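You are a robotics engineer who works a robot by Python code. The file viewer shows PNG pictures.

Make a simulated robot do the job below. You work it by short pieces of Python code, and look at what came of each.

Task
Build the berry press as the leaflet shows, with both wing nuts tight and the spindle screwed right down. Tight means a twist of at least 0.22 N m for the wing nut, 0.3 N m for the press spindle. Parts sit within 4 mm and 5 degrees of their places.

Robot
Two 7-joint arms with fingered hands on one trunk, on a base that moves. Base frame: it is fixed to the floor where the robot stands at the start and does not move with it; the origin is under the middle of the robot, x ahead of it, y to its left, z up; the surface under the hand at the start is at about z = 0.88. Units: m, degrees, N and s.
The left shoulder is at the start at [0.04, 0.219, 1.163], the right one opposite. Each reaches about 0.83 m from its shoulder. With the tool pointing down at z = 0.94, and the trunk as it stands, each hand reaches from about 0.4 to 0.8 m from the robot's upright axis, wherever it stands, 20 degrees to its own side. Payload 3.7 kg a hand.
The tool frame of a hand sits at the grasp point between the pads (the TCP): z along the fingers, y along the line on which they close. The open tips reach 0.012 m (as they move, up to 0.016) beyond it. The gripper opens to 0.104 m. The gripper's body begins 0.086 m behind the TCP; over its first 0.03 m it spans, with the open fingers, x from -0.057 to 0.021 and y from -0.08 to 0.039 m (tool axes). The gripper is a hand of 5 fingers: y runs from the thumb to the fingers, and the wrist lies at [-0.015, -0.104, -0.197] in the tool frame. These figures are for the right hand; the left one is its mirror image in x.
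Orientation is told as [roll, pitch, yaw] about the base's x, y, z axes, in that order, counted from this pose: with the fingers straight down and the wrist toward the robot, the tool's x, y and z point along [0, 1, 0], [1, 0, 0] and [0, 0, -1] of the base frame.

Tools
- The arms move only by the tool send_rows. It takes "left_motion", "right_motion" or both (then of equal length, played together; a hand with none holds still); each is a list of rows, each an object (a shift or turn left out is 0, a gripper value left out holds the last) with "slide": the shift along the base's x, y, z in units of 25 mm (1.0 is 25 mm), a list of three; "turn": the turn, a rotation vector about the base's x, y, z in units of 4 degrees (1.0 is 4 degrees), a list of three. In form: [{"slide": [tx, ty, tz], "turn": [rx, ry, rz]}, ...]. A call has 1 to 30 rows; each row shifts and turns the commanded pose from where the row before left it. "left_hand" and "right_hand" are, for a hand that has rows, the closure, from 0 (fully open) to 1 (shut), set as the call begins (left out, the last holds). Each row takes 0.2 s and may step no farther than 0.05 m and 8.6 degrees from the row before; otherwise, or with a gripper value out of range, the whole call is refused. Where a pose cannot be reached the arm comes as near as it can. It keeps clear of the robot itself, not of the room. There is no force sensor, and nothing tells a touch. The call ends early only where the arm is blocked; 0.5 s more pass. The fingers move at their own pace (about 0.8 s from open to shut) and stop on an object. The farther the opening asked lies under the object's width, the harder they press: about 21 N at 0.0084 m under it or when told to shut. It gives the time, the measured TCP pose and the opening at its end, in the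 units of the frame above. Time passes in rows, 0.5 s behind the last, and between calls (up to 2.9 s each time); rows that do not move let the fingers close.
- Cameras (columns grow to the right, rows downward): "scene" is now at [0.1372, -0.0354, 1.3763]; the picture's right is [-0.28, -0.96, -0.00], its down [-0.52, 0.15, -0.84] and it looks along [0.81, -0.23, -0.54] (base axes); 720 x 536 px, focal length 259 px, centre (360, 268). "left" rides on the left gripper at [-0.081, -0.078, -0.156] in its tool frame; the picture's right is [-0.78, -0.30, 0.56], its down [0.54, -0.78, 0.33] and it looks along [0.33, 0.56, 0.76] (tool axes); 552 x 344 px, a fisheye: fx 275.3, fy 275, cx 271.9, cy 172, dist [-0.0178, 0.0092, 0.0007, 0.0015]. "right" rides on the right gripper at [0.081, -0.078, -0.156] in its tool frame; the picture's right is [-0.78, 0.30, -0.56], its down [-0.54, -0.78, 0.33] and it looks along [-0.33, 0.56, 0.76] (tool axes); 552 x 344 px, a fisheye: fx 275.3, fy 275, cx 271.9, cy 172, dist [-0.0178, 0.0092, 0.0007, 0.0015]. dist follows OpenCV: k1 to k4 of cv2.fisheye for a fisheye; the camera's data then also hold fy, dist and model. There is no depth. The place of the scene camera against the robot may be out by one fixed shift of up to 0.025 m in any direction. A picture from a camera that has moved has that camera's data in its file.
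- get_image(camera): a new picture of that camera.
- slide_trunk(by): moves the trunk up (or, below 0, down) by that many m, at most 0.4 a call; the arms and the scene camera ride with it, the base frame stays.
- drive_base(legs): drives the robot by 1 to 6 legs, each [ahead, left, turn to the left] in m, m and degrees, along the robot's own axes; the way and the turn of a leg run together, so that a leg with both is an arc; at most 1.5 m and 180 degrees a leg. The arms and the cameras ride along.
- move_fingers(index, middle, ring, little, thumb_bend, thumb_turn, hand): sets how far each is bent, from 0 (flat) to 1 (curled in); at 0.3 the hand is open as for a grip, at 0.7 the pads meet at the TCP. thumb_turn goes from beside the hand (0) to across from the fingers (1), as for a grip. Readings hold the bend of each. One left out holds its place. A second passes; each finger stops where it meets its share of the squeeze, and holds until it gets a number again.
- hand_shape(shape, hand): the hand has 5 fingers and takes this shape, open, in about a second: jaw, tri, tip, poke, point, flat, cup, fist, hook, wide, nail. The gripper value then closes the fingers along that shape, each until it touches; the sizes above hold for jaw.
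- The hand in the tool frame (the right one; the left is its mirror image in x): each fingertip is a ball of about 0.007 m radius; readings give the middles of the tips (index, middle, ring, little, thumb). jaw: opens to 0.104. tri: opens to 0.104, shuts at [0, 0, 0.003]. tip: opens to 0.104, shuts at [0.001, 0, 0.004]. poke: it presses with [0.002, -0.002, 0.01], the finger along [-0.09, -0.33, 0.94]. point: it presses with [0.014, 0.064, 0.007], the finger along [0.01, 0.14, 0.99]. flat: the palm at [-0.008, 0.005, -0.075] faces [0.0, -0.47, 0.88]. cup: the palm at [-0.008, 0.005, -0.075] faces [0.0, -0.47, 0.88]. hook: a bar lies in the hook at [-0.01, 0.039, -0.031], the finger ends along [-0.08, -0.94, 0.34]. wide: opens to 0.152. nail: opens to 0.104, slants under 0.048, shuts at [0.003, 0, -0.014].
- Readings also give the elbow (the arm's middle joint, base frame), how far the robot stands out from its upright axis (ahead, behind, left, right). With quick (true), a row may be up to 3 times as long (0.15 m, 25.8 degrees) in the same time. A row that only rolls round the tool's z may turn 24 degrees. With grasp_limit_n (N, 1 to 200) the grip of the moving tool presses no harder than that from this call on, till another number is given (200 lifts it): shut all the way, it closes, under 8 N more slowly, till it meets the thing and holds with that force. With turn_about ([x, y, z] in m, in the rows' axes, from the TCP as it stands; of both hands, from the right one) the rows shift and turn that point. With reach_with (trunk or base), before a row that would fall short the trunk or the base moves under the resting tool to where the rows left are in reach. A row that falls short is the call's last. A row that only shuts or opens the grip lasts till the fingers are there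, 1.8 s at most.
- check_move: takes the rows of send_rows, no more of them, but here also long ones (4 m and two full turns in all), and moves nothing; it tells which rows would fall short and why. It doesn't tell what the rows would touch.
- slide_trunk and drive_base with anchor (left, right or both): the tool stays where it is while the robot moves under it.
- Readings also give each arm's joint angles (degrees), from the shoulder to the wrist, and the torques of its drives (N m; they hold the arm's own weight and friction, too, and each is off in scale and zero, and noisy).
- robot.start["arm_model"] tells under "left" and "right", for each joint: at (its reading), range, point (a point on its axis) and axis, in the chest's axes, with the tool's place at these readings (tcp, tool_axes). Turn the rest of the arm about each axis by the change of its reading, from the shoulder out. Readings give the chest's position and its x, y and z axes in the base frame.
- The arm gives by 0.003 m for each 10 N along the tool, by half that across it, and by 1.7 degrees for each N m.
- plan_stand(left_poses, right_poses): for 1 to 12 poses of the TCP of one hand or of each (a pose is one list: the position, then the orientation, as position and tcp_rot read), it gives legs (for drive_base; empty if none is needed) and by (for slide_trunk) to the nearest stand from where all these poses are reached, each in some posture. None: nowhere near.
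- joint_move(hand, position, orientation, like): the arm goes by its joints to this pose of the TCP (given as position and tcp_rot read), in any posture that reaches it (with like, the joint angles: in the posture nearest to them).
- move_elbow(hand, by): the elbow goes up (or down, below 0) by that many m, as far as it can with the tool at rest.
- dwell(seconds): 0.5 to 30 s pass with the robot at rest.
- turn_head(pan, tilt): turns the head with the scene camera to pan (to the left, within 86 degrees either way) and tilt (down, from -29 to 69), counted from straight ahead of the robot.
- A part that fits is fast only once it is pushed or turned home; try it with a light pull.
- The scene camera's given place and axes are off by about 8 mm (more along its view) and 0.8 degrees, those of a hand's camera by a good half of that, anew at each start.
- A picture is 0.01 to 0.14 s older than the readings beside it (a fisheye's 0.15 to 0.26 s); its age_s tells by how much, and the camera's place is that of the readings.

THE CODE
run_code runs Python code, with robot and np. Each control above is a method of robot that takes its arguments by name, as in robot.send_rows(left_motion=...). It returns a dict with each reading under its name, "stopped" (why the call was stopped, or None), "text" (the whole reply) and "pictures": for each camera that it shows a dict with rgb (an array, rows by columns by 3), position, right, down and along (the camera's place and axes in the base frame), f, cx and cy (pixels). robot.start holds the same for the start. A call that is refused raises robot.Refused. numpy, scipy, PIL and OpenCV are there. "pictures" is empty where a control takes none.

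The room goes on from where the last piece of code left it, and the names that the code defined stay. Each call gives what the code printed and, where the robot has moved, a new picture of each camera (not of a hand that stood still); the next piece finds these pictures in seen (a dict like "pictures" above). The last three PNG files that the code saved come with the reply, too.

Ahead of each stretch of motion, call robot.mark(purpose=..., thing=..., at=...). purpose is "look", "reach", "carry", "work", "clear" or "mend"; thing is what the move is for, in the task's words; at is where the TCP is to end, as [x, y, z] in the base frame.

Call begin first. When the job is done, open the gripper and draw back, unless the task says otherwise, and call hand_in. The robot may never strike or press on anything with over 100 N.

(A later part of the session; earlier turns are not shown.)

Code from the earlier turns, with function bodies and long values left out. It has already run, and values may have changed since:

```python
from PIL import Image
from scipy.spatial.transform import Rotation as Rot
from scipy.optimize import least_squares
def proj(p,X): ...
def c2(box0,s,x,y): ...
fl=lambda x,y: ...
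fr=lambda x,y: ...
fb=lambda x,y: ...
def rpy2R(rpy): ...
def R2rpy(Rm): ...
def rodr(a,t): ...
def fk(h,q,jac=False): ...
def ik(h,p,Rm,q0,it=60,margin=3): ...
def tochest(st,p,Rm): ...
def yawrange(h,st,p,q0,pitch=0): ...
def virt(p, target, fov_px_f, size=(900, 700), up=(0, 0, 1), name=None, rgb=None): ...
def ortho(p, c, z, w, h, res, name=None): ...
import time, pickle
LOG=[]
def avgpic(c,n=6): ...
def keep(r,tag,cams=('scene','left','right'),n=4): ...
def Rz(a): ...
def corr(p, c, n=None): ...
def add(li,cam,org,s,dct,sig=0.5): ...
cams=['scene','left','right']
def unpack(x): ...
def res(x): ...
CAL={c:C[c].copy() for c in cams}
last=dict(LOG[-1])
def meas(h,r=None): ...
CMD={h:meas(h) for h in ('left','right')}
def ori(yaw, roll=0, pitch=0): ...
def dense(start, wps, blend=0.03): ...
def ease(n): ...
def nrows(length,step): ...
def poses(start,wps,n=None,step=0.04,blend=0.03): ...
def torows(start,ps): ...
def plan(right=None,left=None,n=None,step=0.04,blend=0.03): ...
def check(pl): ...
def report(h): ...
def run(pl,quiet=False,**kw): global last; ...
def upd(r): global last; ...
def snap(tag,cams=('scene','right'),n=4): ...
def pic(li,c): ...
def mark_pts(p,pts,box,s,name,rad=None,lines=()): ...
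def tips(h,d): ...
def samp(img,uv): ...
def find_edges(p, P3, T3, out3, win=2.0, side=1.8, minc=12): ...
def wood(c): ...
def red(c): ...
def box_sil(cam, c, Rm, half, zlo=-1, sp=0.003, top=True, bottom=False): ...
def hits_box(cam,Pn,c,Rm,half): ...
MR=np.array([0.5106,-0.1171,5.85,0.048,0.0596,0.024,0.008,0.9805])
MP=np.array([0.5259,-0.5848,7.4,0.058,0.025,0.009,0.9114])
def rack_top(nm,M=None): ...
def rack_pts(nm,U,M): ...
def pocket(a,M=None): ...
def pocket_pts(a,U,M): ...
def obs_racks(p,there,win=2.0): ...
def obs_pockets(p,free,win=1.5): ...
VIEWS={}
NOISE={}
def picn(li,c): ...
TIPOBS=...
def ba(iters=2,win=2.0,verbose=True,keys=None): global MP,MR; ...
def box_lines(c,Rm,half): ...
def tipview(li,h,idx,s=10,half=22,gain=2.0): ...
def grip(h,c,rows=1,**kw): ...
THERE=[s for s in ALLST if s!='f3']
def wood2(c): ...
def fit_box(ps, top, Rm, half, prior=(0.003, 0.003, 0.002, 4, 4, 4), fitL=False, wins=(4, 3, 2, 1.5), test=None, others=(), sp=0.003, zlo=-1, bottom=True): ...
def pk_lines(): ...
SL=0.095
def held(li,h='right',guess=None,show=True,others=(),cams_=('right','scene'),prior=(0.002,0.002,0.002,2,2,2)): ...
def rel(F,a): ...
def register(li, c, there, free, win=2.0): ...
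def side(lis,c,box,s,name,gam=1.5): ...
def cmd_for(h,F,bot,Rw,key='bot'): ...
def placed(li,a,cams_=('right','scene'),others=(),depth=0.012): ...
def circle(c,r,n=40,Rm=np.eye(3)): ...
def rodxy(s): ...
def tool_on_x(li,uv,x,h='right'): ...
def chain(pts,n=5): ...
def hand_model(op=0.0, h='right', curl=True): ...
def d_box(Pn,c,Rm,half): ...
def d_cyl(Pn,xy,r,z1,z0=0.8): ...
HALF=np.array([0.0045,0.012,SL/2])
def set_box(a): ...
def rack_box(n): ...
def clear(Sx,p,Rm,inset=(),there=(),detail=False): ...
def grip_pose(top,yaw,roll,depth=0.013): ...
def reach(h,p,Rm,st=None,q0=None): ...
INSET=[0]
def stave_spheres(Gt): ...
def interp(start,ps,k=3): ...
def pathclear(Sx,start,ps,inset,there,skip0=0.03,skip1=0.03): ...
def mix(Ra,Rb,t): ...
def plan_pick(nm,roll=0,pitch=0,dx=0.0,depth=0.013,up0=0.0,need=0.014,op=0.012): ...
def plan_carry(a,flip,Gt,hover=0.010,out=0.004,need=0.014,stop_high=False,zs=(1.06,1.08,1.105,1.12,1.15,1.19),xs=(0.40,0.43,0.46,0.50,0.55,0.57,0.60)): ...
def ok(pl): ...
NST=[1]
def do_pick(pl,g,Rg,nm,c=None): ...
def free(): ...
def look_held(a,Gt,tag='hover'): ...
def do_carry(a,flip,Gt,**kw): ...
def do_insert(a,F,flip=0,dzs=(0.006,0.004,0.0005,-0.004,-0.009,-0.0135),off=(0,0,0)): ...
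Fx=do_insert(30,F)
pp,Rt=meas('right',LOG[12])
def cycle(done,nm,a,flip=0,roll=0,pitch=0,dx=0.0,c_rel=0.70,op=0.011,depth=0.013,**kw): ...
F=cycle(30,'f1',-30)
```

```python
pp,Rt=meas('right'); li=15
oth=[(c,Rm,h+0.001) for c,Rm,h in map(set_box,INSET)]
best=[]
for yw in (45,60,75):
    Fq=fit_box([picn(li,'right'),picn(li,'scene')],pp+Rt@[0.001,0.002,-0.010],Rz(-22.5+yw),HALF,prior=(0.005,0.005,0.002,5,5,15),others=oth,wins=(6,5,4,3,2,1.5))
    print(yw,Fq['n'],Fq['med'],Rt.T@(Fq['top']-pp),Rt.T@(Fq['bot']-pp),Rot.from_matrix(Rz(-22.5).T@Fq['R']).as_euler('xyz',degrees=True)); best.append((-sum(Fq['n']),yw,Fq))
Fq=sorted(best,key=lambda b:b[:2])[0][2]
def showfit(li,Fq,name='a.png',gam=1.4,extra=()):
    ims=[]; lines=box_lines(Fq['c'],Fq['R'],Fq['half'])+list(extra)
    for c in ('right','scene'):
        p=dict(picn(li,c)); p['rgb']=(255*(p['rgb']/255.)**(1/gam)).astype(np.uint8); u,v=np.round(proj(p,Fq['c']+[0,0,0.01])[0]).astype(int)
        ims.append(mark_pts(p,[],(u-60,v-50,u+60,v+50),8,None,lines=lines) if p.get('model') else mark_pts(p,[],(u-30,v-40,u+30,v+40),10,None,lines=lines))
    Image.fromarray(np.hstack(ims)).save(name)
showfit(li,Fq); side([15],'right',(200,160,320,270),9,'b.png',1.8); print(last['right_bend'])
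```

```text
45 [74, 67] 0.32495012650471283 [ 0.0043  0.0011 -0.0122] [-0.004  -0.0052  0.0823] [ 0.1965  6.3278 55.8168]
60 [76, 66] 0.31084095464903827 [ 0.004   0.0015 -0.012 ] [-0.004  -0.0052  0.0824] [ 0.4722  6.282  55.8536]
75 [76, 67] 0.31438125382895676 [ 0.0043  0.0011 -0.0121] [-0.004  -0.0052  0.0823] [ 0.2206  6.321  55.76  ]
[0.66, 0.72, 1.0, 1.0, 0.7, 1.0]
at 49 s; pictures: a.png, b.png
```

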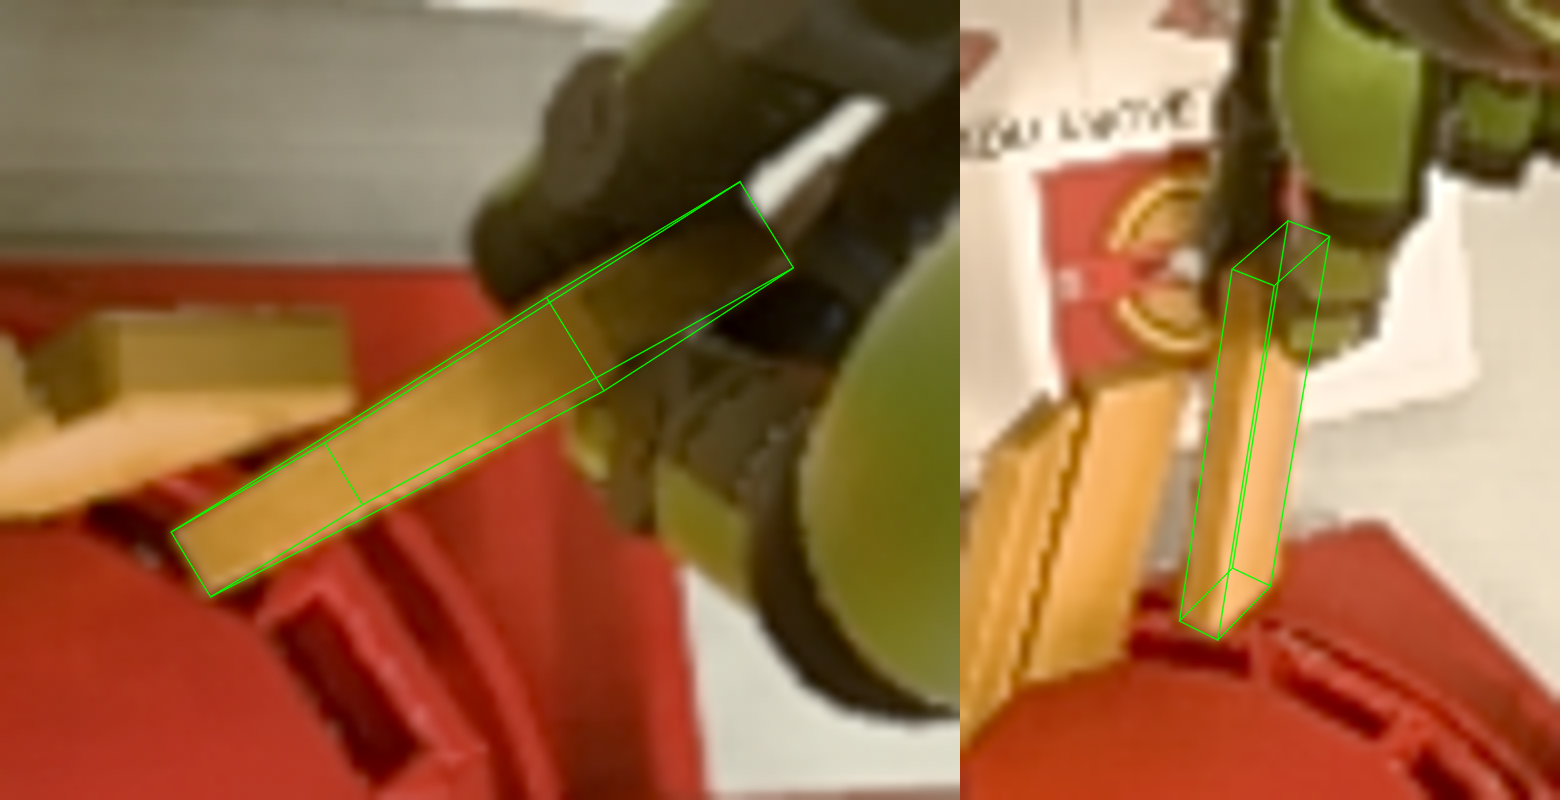

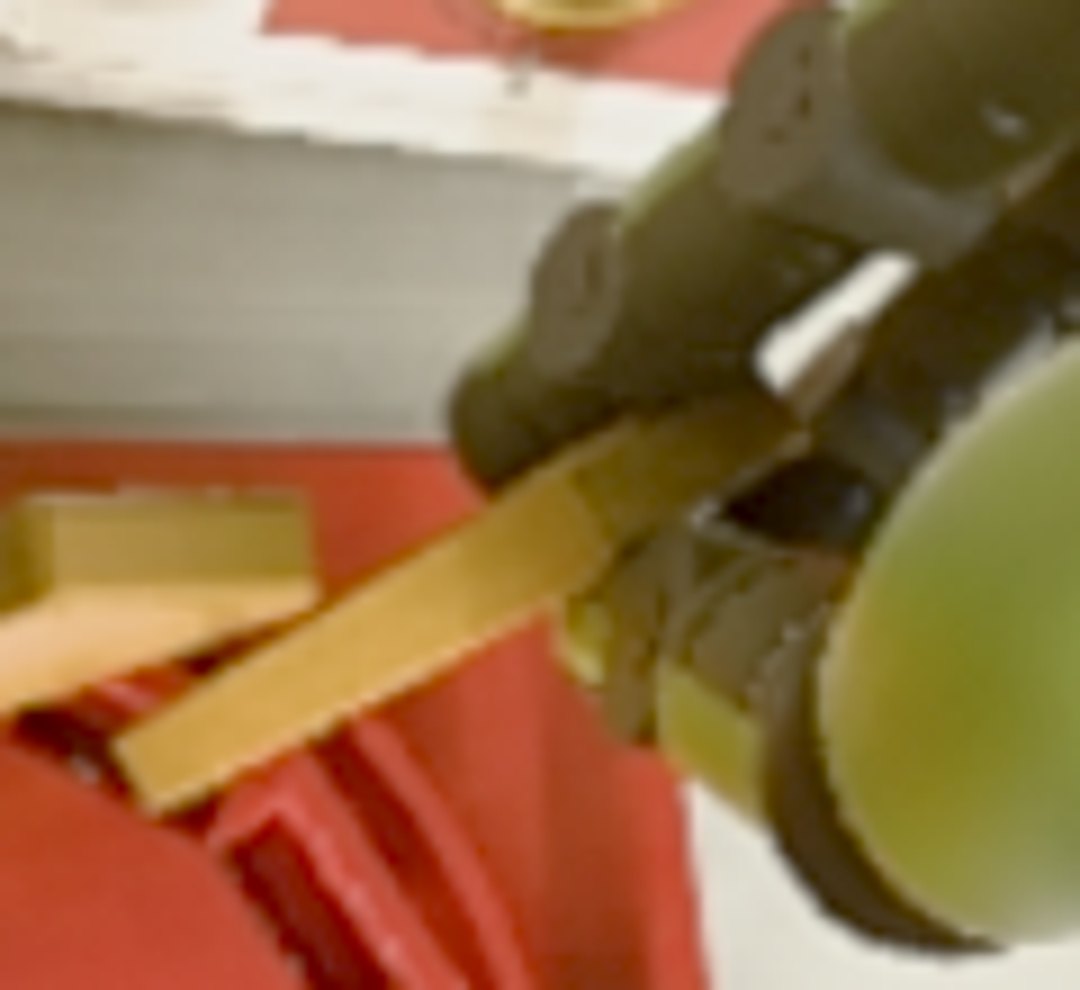

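```python
Fq['cmd']=CMD['right']; Rw=Rz(MP[2]-30); a=-30
bt=pocket(a)+Rz(MP[2]+a)@[0.0015,0,0.010]
ps=[cmd_for('right',Fq,Fq['bot']*(1-t)+bt*t,mix(Fq['R'],Rw,t)) for t in ease(11)]
pp,Rt=meas('right'); Gt=(Rt.T@(Fq['top']-pp),Rt.T@Fq['R'])
Sx=hand_model(-0.004)
for q in ps[::2]+[cmd_for('right',Fq,pocket(a)-[0,0,0.012],Rw)]: print(clear(Sx,*q,INSET,(),True),clear(stave_spheres(Gt),*q,INSET))
pl={'right':ps}
if ok(pl):
    robot.mark(purpose='mend',thing='stave 3',at=[float(v) for v in ps[-1][0]])
    r=run(pl); print('tips',[last['right_fingertips'][i] for i in (0,1,4)])
    F=look_held(a,Gt); showfit(len(LOG)-1,F,extra=pk_lines())
```

```text
{'rod': np.float64(31.3), 'set': np.float64(9.7), 'rack': 1000, 'leaf': np.float64(115.6)} 0.007363815749722962
{'rod': np.float64(26.0), 'set': np.float64(10.2), 'rack': 1000, 'leaf': np.float64(116.6)} 0.006794576622614639
{'rod': np.float64(18.4), 'set': np.float64(8.5), 'rack': 1000, 'leaf': np.float64(117.8)} 0.006205142067440305
{'rod': np.float64(16.6), 'set': np.float64(6.5), 'rack': 1000, 'leaf': np.float64(118.6)} 0.005662730604725835
{'rod': np.float64(23.6), 'set': np.float64(4.4), 'rack': 1000, 'leaf': np.float64(119.7)} 0.004993992419344747
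{'rod': np.float64(28.5), 'set': np.float64(3.5), 'rack': 1000, 'leaf': np.float64(120.2)} 0.004788585969383174
{'rod': np.float64(27.5), 'set': np.float64(-0.2), 'rack': 1000, 'leaf': np.float64(110.8)} 0.004038585969383135
right t 51.9 at [ 0.5749 -0.6069  1.0076] rot [4.7, -3.9, -78.1] meas-cmd mm [0.6 0.1 0.1] deg [-0.2  0.4  0.2] open 0.0 q [ 101   57  -97  109   63 -115  130]
tips [[0.0133, 0.0051, 0.005], [-0.0078, 0.0013, 0.0033], [-0.0017, -0.0063, 0.0019]]
LOG 16 hover -30
right reg 73 [-0.3 -0.2  0.2] [ 0.04 -0.03  0.02]
scene reg 461 [-0.2 -0.   0.1] [ 0.01 -0.01 -0.  ]
bottom - pocket (radial, tangential, z) mm [ 3.1  3.6 10. ] tilt [-1.9 -0.1 -3.9] n [19, 23] in tool [  8.7  -3.  -12.4]
planned in tool [  4.3   1.1 -12.1] sd [0.1 0.5 0.9] [0.6 0.4 0.7] elbow [0.3491, -0.7385, 1.1953]
at 52 s; pictures: scene, right, a.png
```

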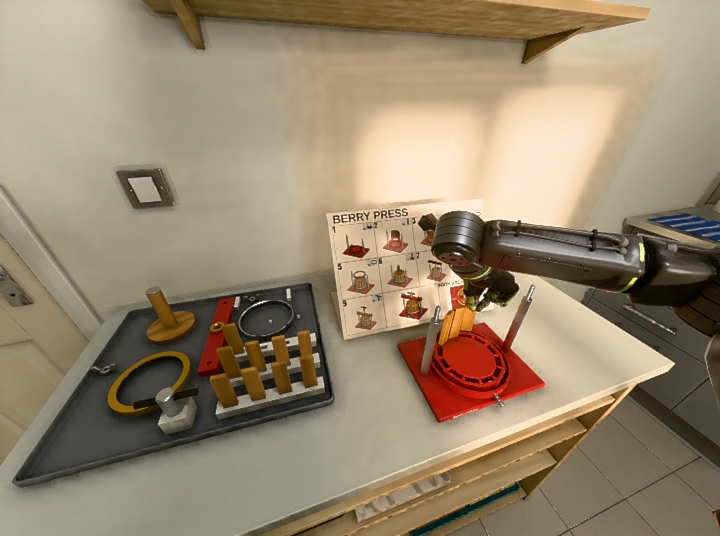

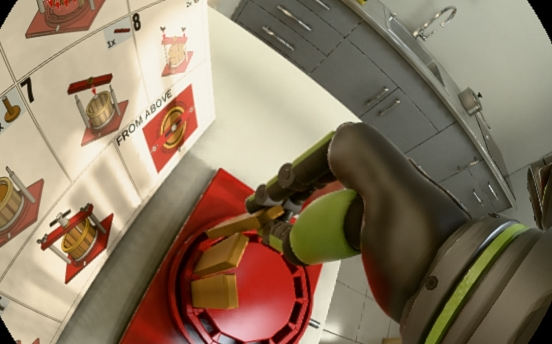

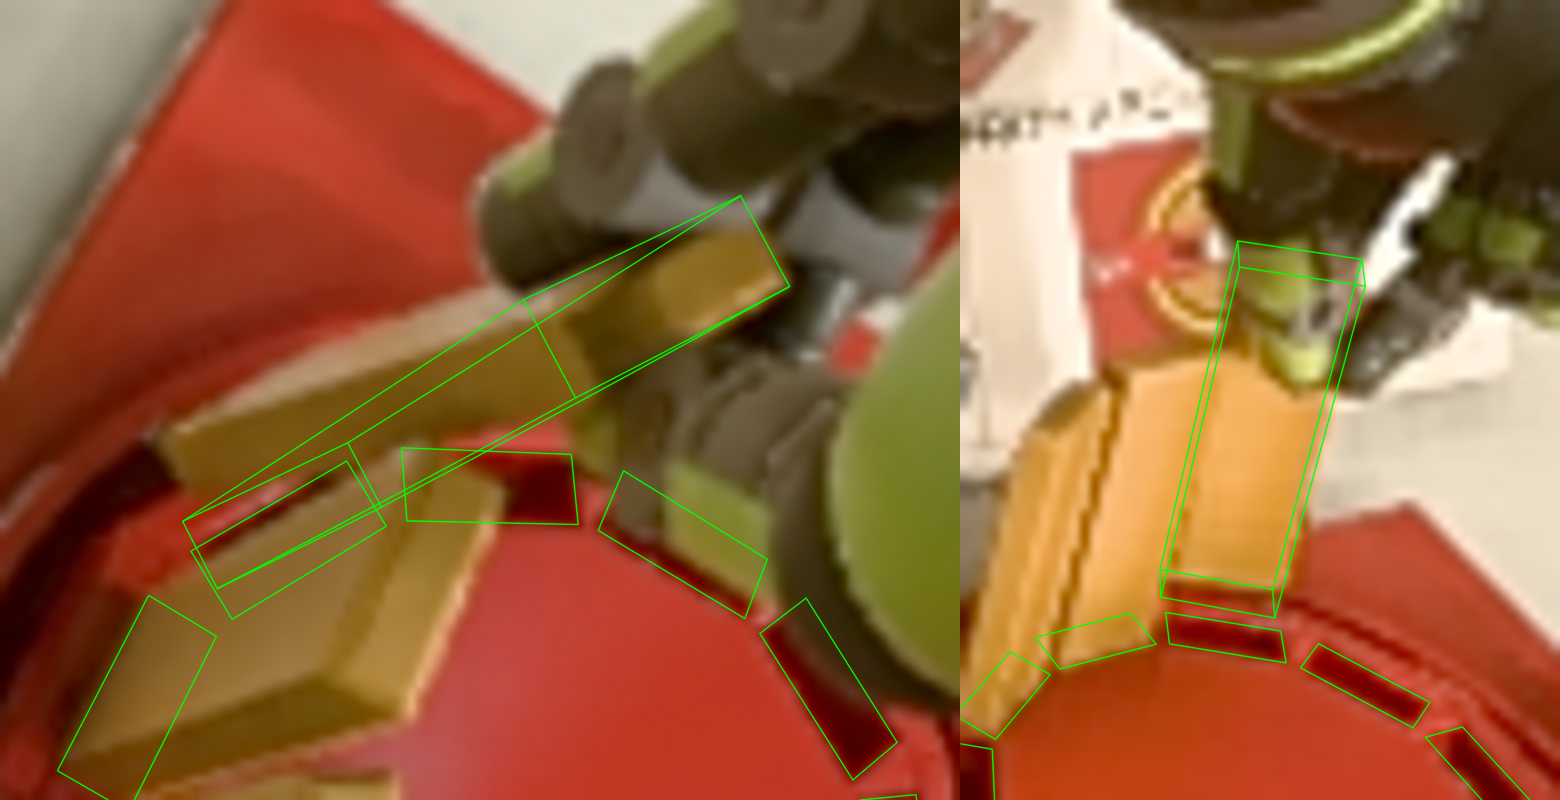

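```python
def fit_multi(li,top,Rs,others,n=24,spread=(0.003,6,10),seed=0,prior=(0.005,0.005,0.002,8,8,15),cams_=('right','scene'),**kw):
    rng=np.random.default_rng(seed); ps=[picn(li,c) for c in cams_]; out=[]
    for i in range(n):
        k=0 if i==0 else 1
        t=top+k*rng.normal(size=3)*[spread[0],spread[0],0.0007]; R2=Rs@Rot.from_rotvec(k*np.radians(rng.normal(size=3)*[spread[1],spread[1],spread[2]])).as_matrix()
        try: Fq=fit_box(ps,t,R2,HALF,prior=prior,others=others,wins=(6,4,3,2,1.2),**kw)
        except Exception as e: continue
        out.append((sum(Fq['n'])/(1+Fq['med']),Fq))
    out.sort(key=lambda o:-o[0]); return [o[1] for o in out]
li=16; pp,Rt=meas('right')
t0=time.time(); Fs=fit_multi(li,pp+Rt@[0.006,0,-0.012],Rz(-22.5)@rodr(np.array([0,1.,0]),np.radians(-6)),oth); print(time.time()-t0)
for f in Fs[:5]: rel(f,-30); print('   ',Rt.T@(f['top']-pp),f['med'])
F=Fs[0]; F['cmd']=CMD['right']
F0=placed(16,0,others=[(F['c'],F['R'],F['half']),set_box(30)]); F30=placed(16,30,others=[(F['c'],F['R'],F['half']),set_box(0)])
showfit(li,F,extra=pk_lines()+box_lines(F0['c'],F0['R'],F0['half']))
```

```text
12.644059896469116
bottom - pocket (radial, tangential, z) mm [14.5 -0.2  7.5] tilt [-4.1 -7.1 -0. ] n [54, 39] in tool 
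    [ 0.0081 -0.0033 -0.009 ] 0.2598108507983229
bottom - pocket (radial, tangential, z) mm [14.5 -0.2  7.5] tilt [-4.2 -7.1 -0. ] n [55, 39] in tool 
    [ 0.0082 -0.0034 -0.0089] 0.2738016200447143
bottom - pocket (radial, tangential, z) mm [14.5 -0.2  7.5] tilt [-4.2 -7.  -0. ] n [54, 39] in tool 
    [ 0.0082 -0.0034 -0.009 ] 0.2606936632353141
bottom - pocket (radial, tangential, z) mm [14.5 -0.2  7.5] tilt [-4.3 -7.   0. ] n [54, 39] in tool 
    [ 0.0083 -0.0034 -0.0089] 0.26154977525364637
bottom - pocket (radial, tangential, z) mm [14.5 -0.2  7.5] tilt [-4.1 -7.1 -0. ] n [55, 39] in tool 
    [ 0.0081 -0.0033 -0.0089] 0.2761755487374379
pocket 0 top z 0.9942 bottom - pocket (radial, tangential, z) mm [  2.    0.1 -16.1] tilt [ 1.7 -1.9 -0.4] n [58, 14] in tool 
pocket 30 top z 0.9987 bottom - pocket (radial, tangential, z) mm [  1.3   0.1 -11.7] tilt [ 0.2 -0.5 -0.5] n [55, 32] in tool
at 52 s; pictures: a.png
```

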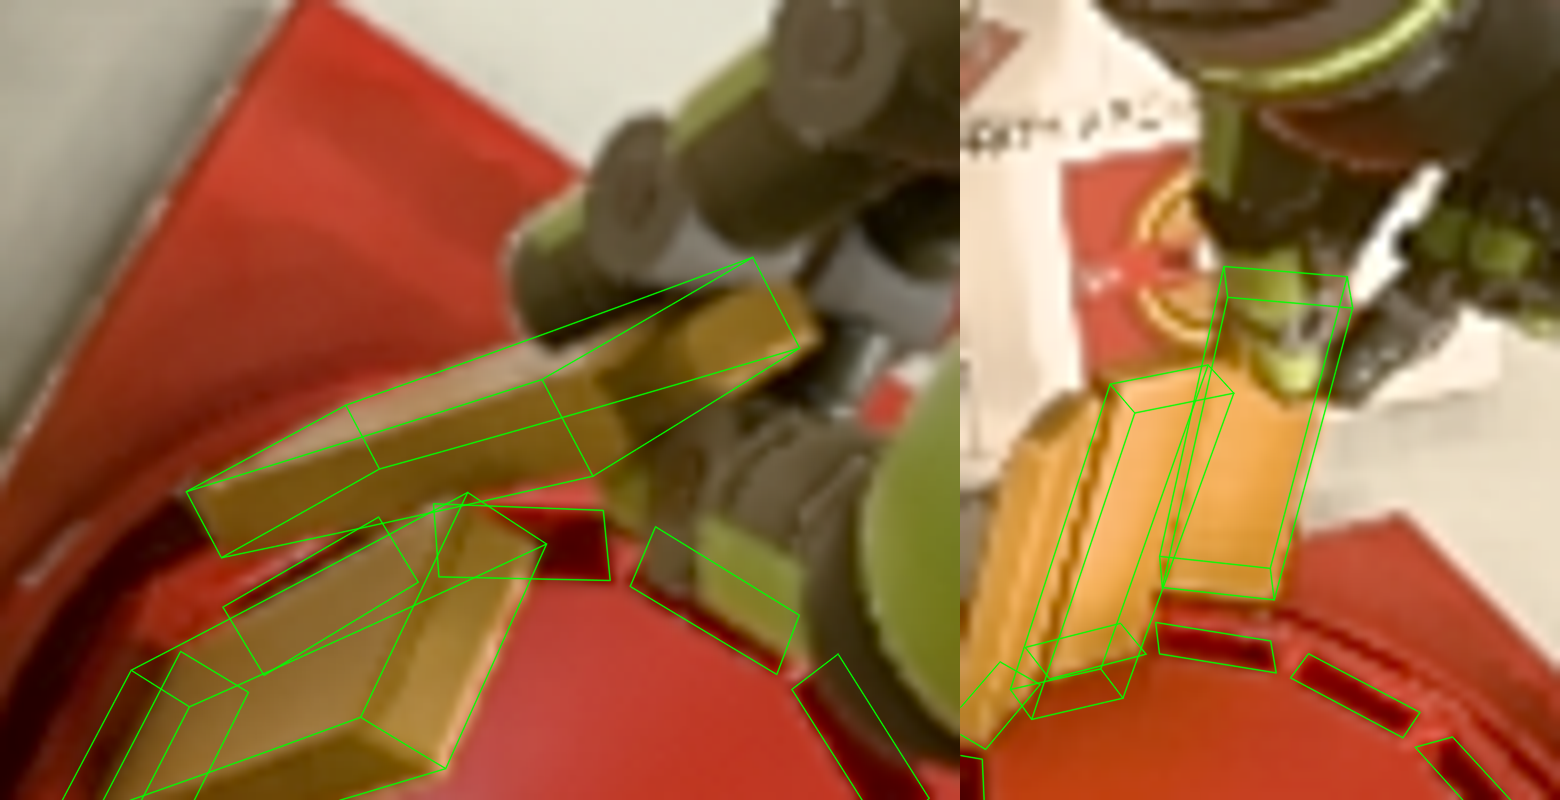

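```python
side([16],'right',(195,195,295,255),16,'a.png',1.5)
side([16],'scene',(435,290,495,350),16,'b.png',0.8)
```

```text
at 52 s; pictures: a.png, b.png
```

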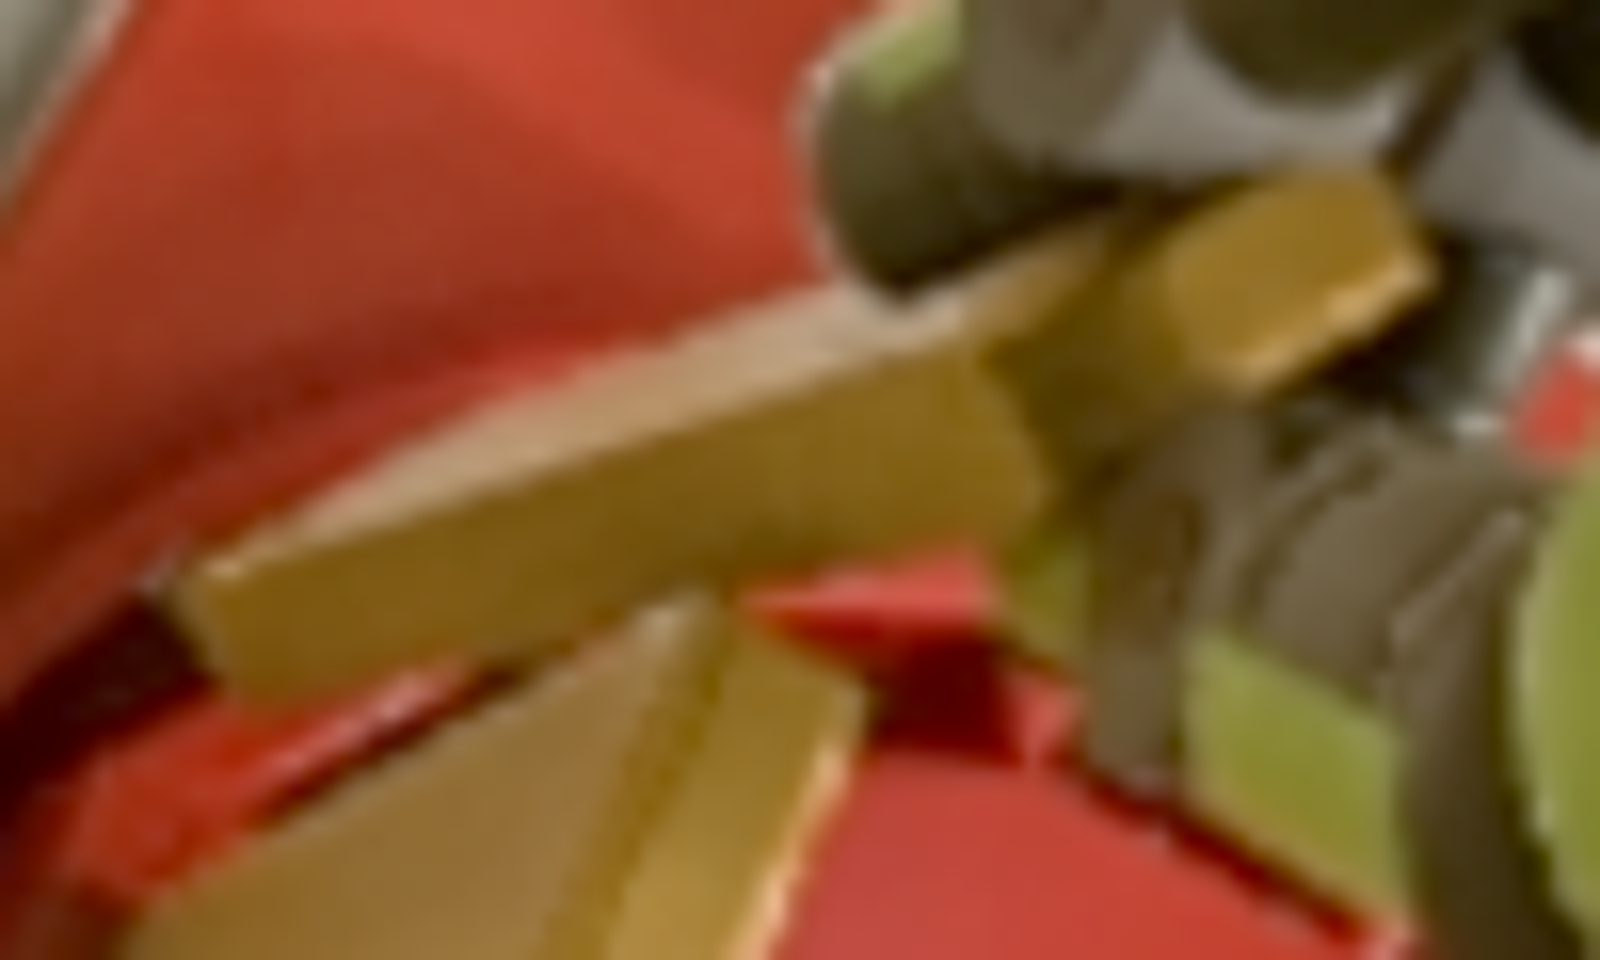

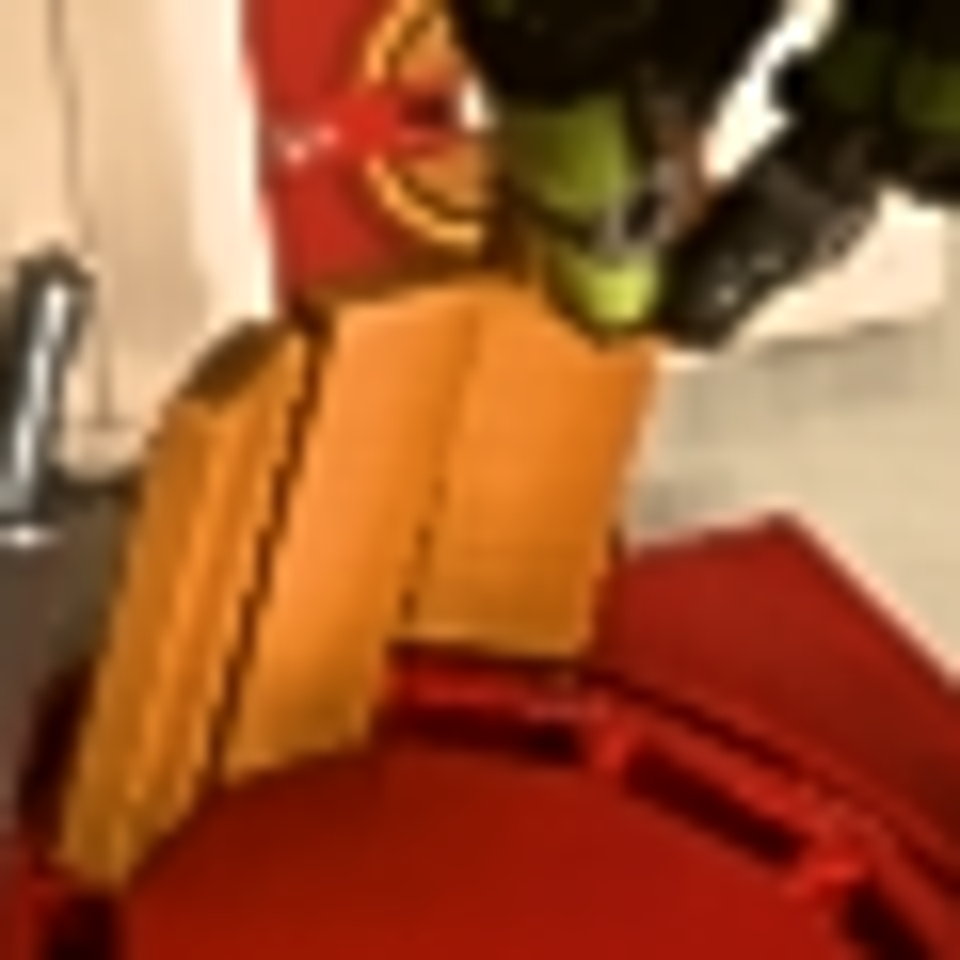

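```python
def fit_corners(obs,top,Rs,half,pr=(0.01,0.01,0.004,15,15,20)):
    pr=np.r_[pr[:3],np.radians(pr[3:])]
    def pose(x):
        R2=Rs@Rot.from_rotvec(x[3:]).as_matrix(); return top+x[:3]-R2[:,2]*half[2],R2
    def rs(x):
        c,R2=pose(x); return np.concatenate([(proj(p,c+R2@(np.array(u)*half))[0]-uv)/0.5 for p,u,uv in obs]+[x/pr])
    s=least_squares(rs,np.zeros(6),x_scale=pr); c,R2=pose(s.x); print('res px',np.round(s.fun[:-6]*0.5,1))
    return dict(top=c+R2[:,2]*half[2],bot=c-R2[:,2]*half[2],c=c,R=R2,half=half,n=[len(obs)],sd=np.sqrt(np.diag(np.linalg.inv(s.jac.T@s.jac))))
pr_,ps_=picn(16,'right'),picn(16,'scene'); fa=lambda x,y:c2((195,195),16,x,y); fb_=lambda x,y:c2((435,290),16,x,y)
obs=[(pr_,(1,1,-1),fa(172,595)),(pr_,(-1,1,-1),fa(235,718)),(pr_,(1,1,1),fa(975,345)),(pr_,(-1,1,1),fa(1055,500)),(pr_,(1,-1,1),fa(1362,135)),(pr_,(-1,-1,1),fa(1440,280)),(ps_,(-1,-1,-1),fb_(585,660))]
Fm=fit_corners(obs,F['top'],F['R'],HALF); rel(Fm,-30); print(Rt.T@(Fm['top']-pp),Fm['sd'])
showfit(16,Fm,extra=pk_lines())
print('gap to neighbour',(d_box(Fm['c']+np.array([[sx*0.0045,0.012,z] for sx in (-1,1) for z in np.linspace(-0.047,0.047,20)])@Fm['R'].T,*set_box(0))).min())
```

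```text
res px [-0.2 -0.4 -0.   0.2 -0.6 -0.8  0.3  1.4  0.  -1.4  0.5  0.7 -0.1  1. ]
bottom - pocket (radial, tangential, z) mm [14.  -0.9  5. ] tilt [-1.2 -7.4 -1.3] n [7] in tool 
[ 0.004   0.0004 -0.0067] [0.0004 0.0008 0.0011 0.0057 0.0046 0.0137]
gap to neighbour 0.005250332191179912
at 52 s; pictures: a.png
```

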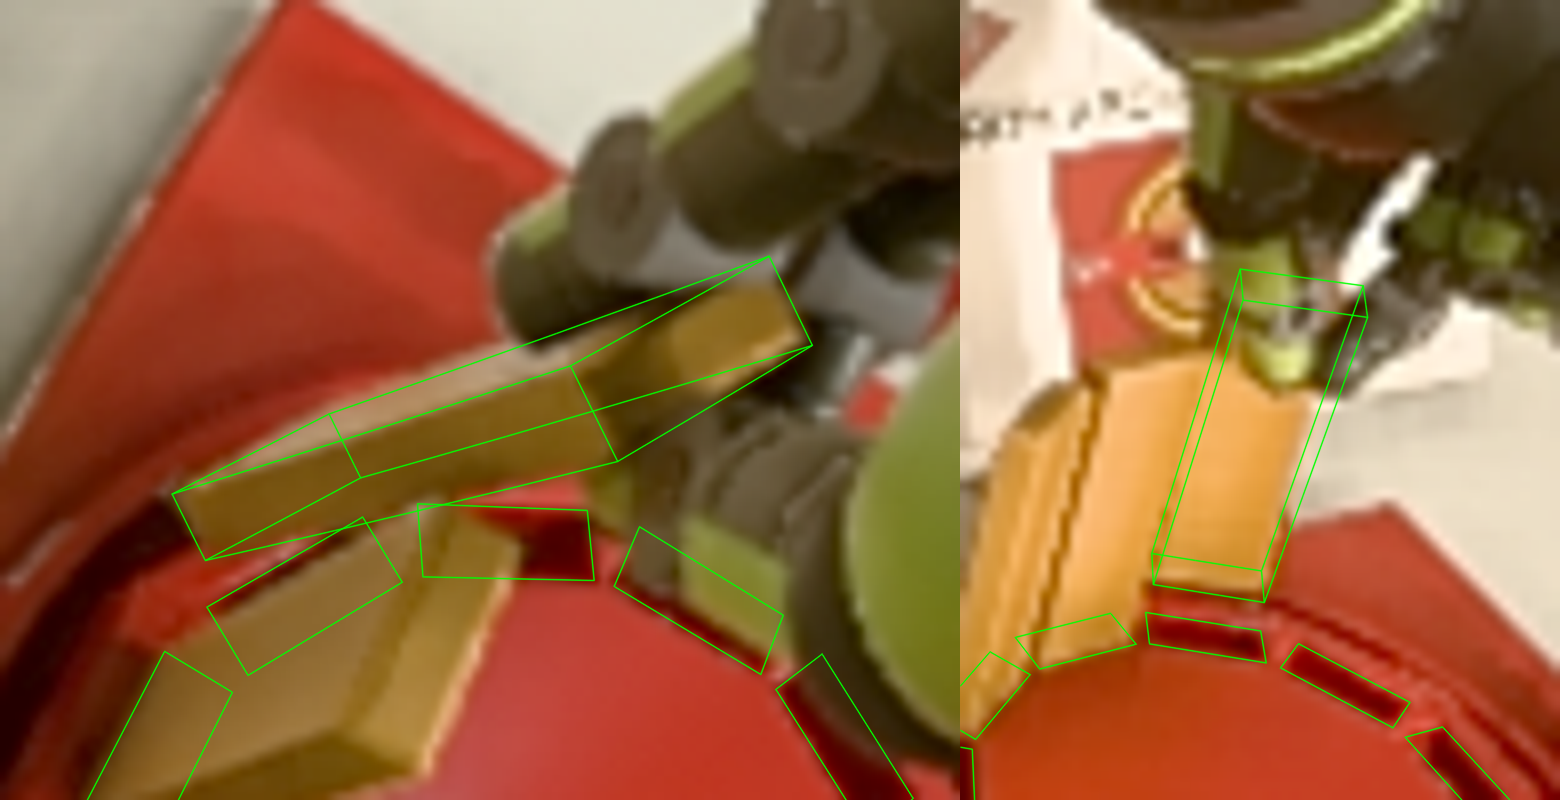

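```python
def ba(iters=2,win=2.0,verbose=False,keys=None):
    global MR,MP
    keys=keys or list(VIEWS); nk=len(keys); nv=33+6*nk
    for it in range(iters):
        E={k:obs_racks(picn(*k),VIEWS[k][0],win)+obs_pockets(picn(*k),VIEWS[k][1],min(win,1.5)) for k in keys}
        for gn in range(4):
            Hs=np.zeros((nv,nv)); b=np.zeros(nv); det={}
            for j,k in enumerate(keys):
                n=NOISE.setdefault(k,np.zeros(6)); ci=cams.index(k[1]); raw=LOG[k[0]]['pics'][k[1]]
                sg=np.r_[[0.0006]*3,[0.002]*3]; ii=np.arange(33+6*j,39+6*j); Hs[ii,ii]+=1/sg**2; b[ii]-=n/sg**2
                if not E[k]: continue
                tg=np.concatenate([e[3] for e in E[k]]); nn=np.concatenate([e[4] for e in E[k]])
                f3=lambda m:np.concatenate([(rack_pts(e[1],e[2],m[:8]) if e[0]=='r' else pocket_pts(e[1],e[2],m[8:])) for e in E[k]])
                m0=np.r_[MR,MP]; P3=f3(m0); v0=CAL[k[1]]+n; q=corr(raw,v0)
                rr=np.sum((proj(q,P3)-tg)*nn,1); J=np.zeros((len(rr),27))
                for i in range(6):
                    v=v0.copy(); v[i]+=1e-5; J[:,i]=J[:,21+i]=(np.sum((proj(corr(raw,v),P3)-tg)*nn,1)-rr)/1e-5
                for i in range(15):
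                    m=m0.copy(); m[i]+=1e-5; J[:,6+i]=(np.sum((proj(q,f3(m))-tg)*nn,1)-rr)/1e-5
                w=0.36/(0.25+rr**2); idx=np.r_[6*ci:6*ci+6,18:33,ii]
                Hs[np.ix_(idx,idx)]+=J.T@(J*w[:,None]); b[idx]-=J.T@(w*rr); det[k]=(len(rr),round(float(np.median(np.abs(rr))),2))
            for i,c in enumerate(cams):
                sg=np.r_[[0.012]*3,[0.009]*3] if c=='scene' else np.r_[[0.004]*3,[0.005]*3]; ii=np.arange(6*i,6*i+6); Hs[ii,ii]+=1/sg**2; b[ii]-=CAL[c]/sg**2
            for li,c,t,uv in TIPOBS:
                pp,Rm=meas(c,LOG[li]); f=lambda v:(proj(corr(LOG[li]['pics'][c],v),pp+Rm@t)[0]-uv)/1.5
                r0=f(CAL[c]); J=np.array([(f(CAL[c]+np.eye(6)[i]*1e-5)-r0)/1e-5 for i in range(6)]).T; ii=np.arange(6)+6*cams.index(c)
                Hs[np.ix_(ii,ii)]+=J.T@J; b[ii]-=J.T@r0
            dx=np.linalg.solve(Hs,b)
            for i,c in enumerate(cams): CAL[c]=CAL[c]+dx[6*i:6*i+6]
            MR=MR+dx[18:26]; MP=MP+dx[26:33]
            for j,k in enumerate(keys): NOISE[k]=NOISE[k]+dx[33+6*j:39+6*j]
    sd=np.sqrt(np.diag(np.linalg.inv(Hs)))
    for i,c in enumerate(cams): print(c,CAL[c][:3]*1000,np.degrees(CAL[c][3:]),'sd',np.round(sd[6*i:6*i+3]*1000,1))
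    print('MR',MR,'\nMP',MP)
    if verbose:
        for k in keys:
            if k[1]=='right': print(k,det.get(k),np.round(NOISE[k][:3]*1000,1),np.round(np.degrees(NOISE[k][3:]),2))
t0=time.time(); ba(2,2.0,True); print(time.time()-t0)
pr_,ps_=picn(16,'right'),picn(16,'scene')
obs=[((pr_ if o[0].get('model') else ps_),o[1],o[2]) for o in obs]
Fm=fit_corners(obs,F['top'],F['R'],HALF); rel(Fm,-30)
F0=placed(16,0,others=[(Fm['c'],Fm['R'],Fm['half']),set_box(30)])
mark_pts(pr_,[],(160,160,330,344),6,'a.png',lines=pk_lines()+box_lines(*set_box(0))+box_lines(*set_box(30)));
```

```text
scene [-7.4257 10.0583  7.9409] [-0.1756  0.302   0.1809] sd [0.7 0.9 0.7]
left [-5.0058  1.3379 -1.5066] [-0.1964  0.5013 -0.0195] sd [0.6 0.6 0.8]
right [ 1.7782 -0.3542 -7.9462] [-0.3682 -0.2045 -0.4996] sd [0.4 0.4 0.7]
MR [ 0.5057 -0.1159  6.0921  0.0479  0.06    0.0241  0.0089  0.9822] 
MP [ 0.5229 -0.5846  7.4744  0.0575  0.0253  0.01    0.9156]
(0, 'right') (523, 0.14) [ 0.   0.3 -0. ] [-0.06 -0.01  0.  ]
(1, 'right') (556, 0.15) [ 0.5 -0.3  0.2] [0.04 0.09 0.05]
(2, 'right') (405, 0.17) [-0.6 -0.5  0.6] [ 0.08 -0.01 -0.01]
(3, 'right') (395, 0.16) [ 1.  -0.8 -1.7] [ 0.03  0.   -0.01]
(4, 'right') (340, 0.17) [-0.1 -0.2  1. ] [0.01 0.06 0.06]
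(5, 'right') (193, 0.16) [ 0.2  0.9 -0.2] [-0.14  0.01 -0.11]
(6, 'right') (153, 0.24) [ 0.6 -0.8 -1. ] [ 0.06  0.07 -0.07]
(7, 'right') (123, 0.24) [0.6 0.2 0.1] [ 0.01  0.06 -0.09]
(8, 'right') (127, 0.29) [ 0.  -0.1  0.6] [0.   0.03 0.06]
(10, 'right') (202, 0.18) [-0.8  0.4  0.8] [-0.02 -0.08  0.06]
(11, 'right') (285, 0.18) [0.8 0.3 0.7] [-0.04  0.11 -0.06]
(12, 'right') (160, 0.24) [-0.5  0.  -0. ] [ 0.01 -0.09  0.01]
(13, 'right') (145, 0.24) [-0.6 -0.1 -0.5] [ 0.01 -0.1  -0.01]
(14, 'right') (192, 0.2) [-1.2  0.5 -0.6] [-0.03 -0.15 -0.02]
(15, 'right') (89, 0.2) [-0.7 -0.1 -0.3] [-0.02 -0.11  0.07]
(16, 'right') (74, 0.15) [-0.  -0.2  0.1] [0.04 0.   0.01]
15.386162042617798
res px [-0.2 -0.4  0.   0.2 -0.6 -0.8  0.3  1.4 -0.  -1.4  0.5  0.7 -0.2  1. ]
bottom - pocket (radial, tangential, z) mm [14.1 -0.7  5.1] tilt [-1.2 -7.4 -1.3] n [7] in tool 
pocket 0 top z 0.9944 bottom - pocket (radial, tangential, z) mm [  2.    0.1 -16.1] tilt [ 1.5 -1.9 -0.2] n [57, 14] in tool
at 52 s; pictures: a.png
```

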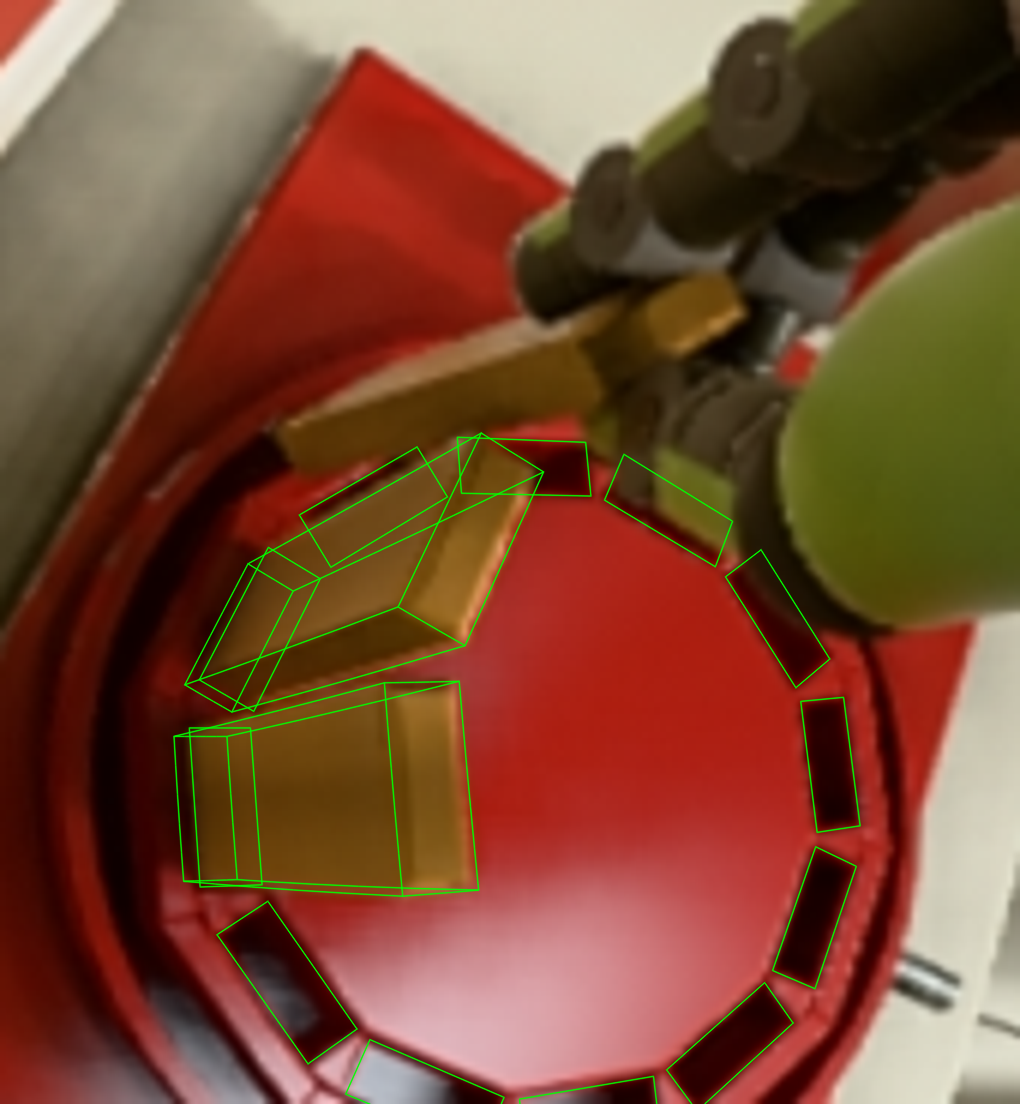

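```python
Fa=dict(Fm); Fa['R']=mix(Fm['R'],F['R'],0.5); Fa['bot']=pocket(-30)+Rz(MP[2]-30)@[0.0143,-0.0004,0.0068]; Fa['top']=Fa['bot']+Fa['R'][:,2]*SL; Fa['cmd']=CMD['right']
a=-30; bt=pocket(a)+[0,0,0.005]; Rw=Rz(MP[2]+a)
ps=[cmd_for('right',Fa,Fa['bot']*(1-t)+bt*t,mix(Fa['R'],Rw,t)) for t in ease(5)]
pp,Rt=meas('right'); Gt=(Rt.T@(Fa['top']-pp),Rt.T@Fa['R']); pl={'right':ps}
print(clear(hand_model(-0.004),*cmd_for('right',Fa,pocket(a)-[0,0,0.012],Rw),INSET,(),True))
if ok(pl):
    robot.mark(purpose='mend',thing='stave 3',at=[float(v) for v in ps[-1][0]])
    r=run(pl); print('tips',[last['right_fingertips'][i] for i in (0,1,4)])
    F=look_held(a,Gt); showfit(len(LOG)-1,F,extra=pk_lines()); side([16,17],'right',(195,195,295,255),9,'b.png',1.5)
```

```text
{'rod': np.float64(18.7), 'set': np.float64(3.0), 'rack': 1000, 'leaf': np.float64(115.8)}
right t 53.3 at [ 0.5701 -0.61    1.0056] rot [0.5, 2.5, -77.6] meas-cmd mm [ 0.4 -0.9 -1.3] deg [-0.1  0.1  0.1] open 0.0 q [ 108   58 -105  105   72 -109  126]
tips [[0.0125, 0.0075, 0.005], [-0.0078, 0.0013, 0.0033], [-0.0017, -0.0063, 0.0019]]
LOG 17 hover -30
right reg 49 [-0.4 -1.2  0.5] [ 0.14 -0.04  0.04]
scene reg 459 [-0.  -0.   0.1] [-0.   -0.01  0.  ]
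bottom - pocket (radial, tangential, z) mm [ 3.7 -1.8  3.7] tilt [-1.  -1.9 -3.8] n [47, 48] in tool [ 7.  -2.1 -8.5]
planned in tool [ 6.1 -1.5 -8.6] sd [0.2 0.3 0.3] [0.3 0.1 0.7] elbow [0.3397, -0.7409, 1.2152]
at 53 s; pictures: scene, right, a.png, b.png
```

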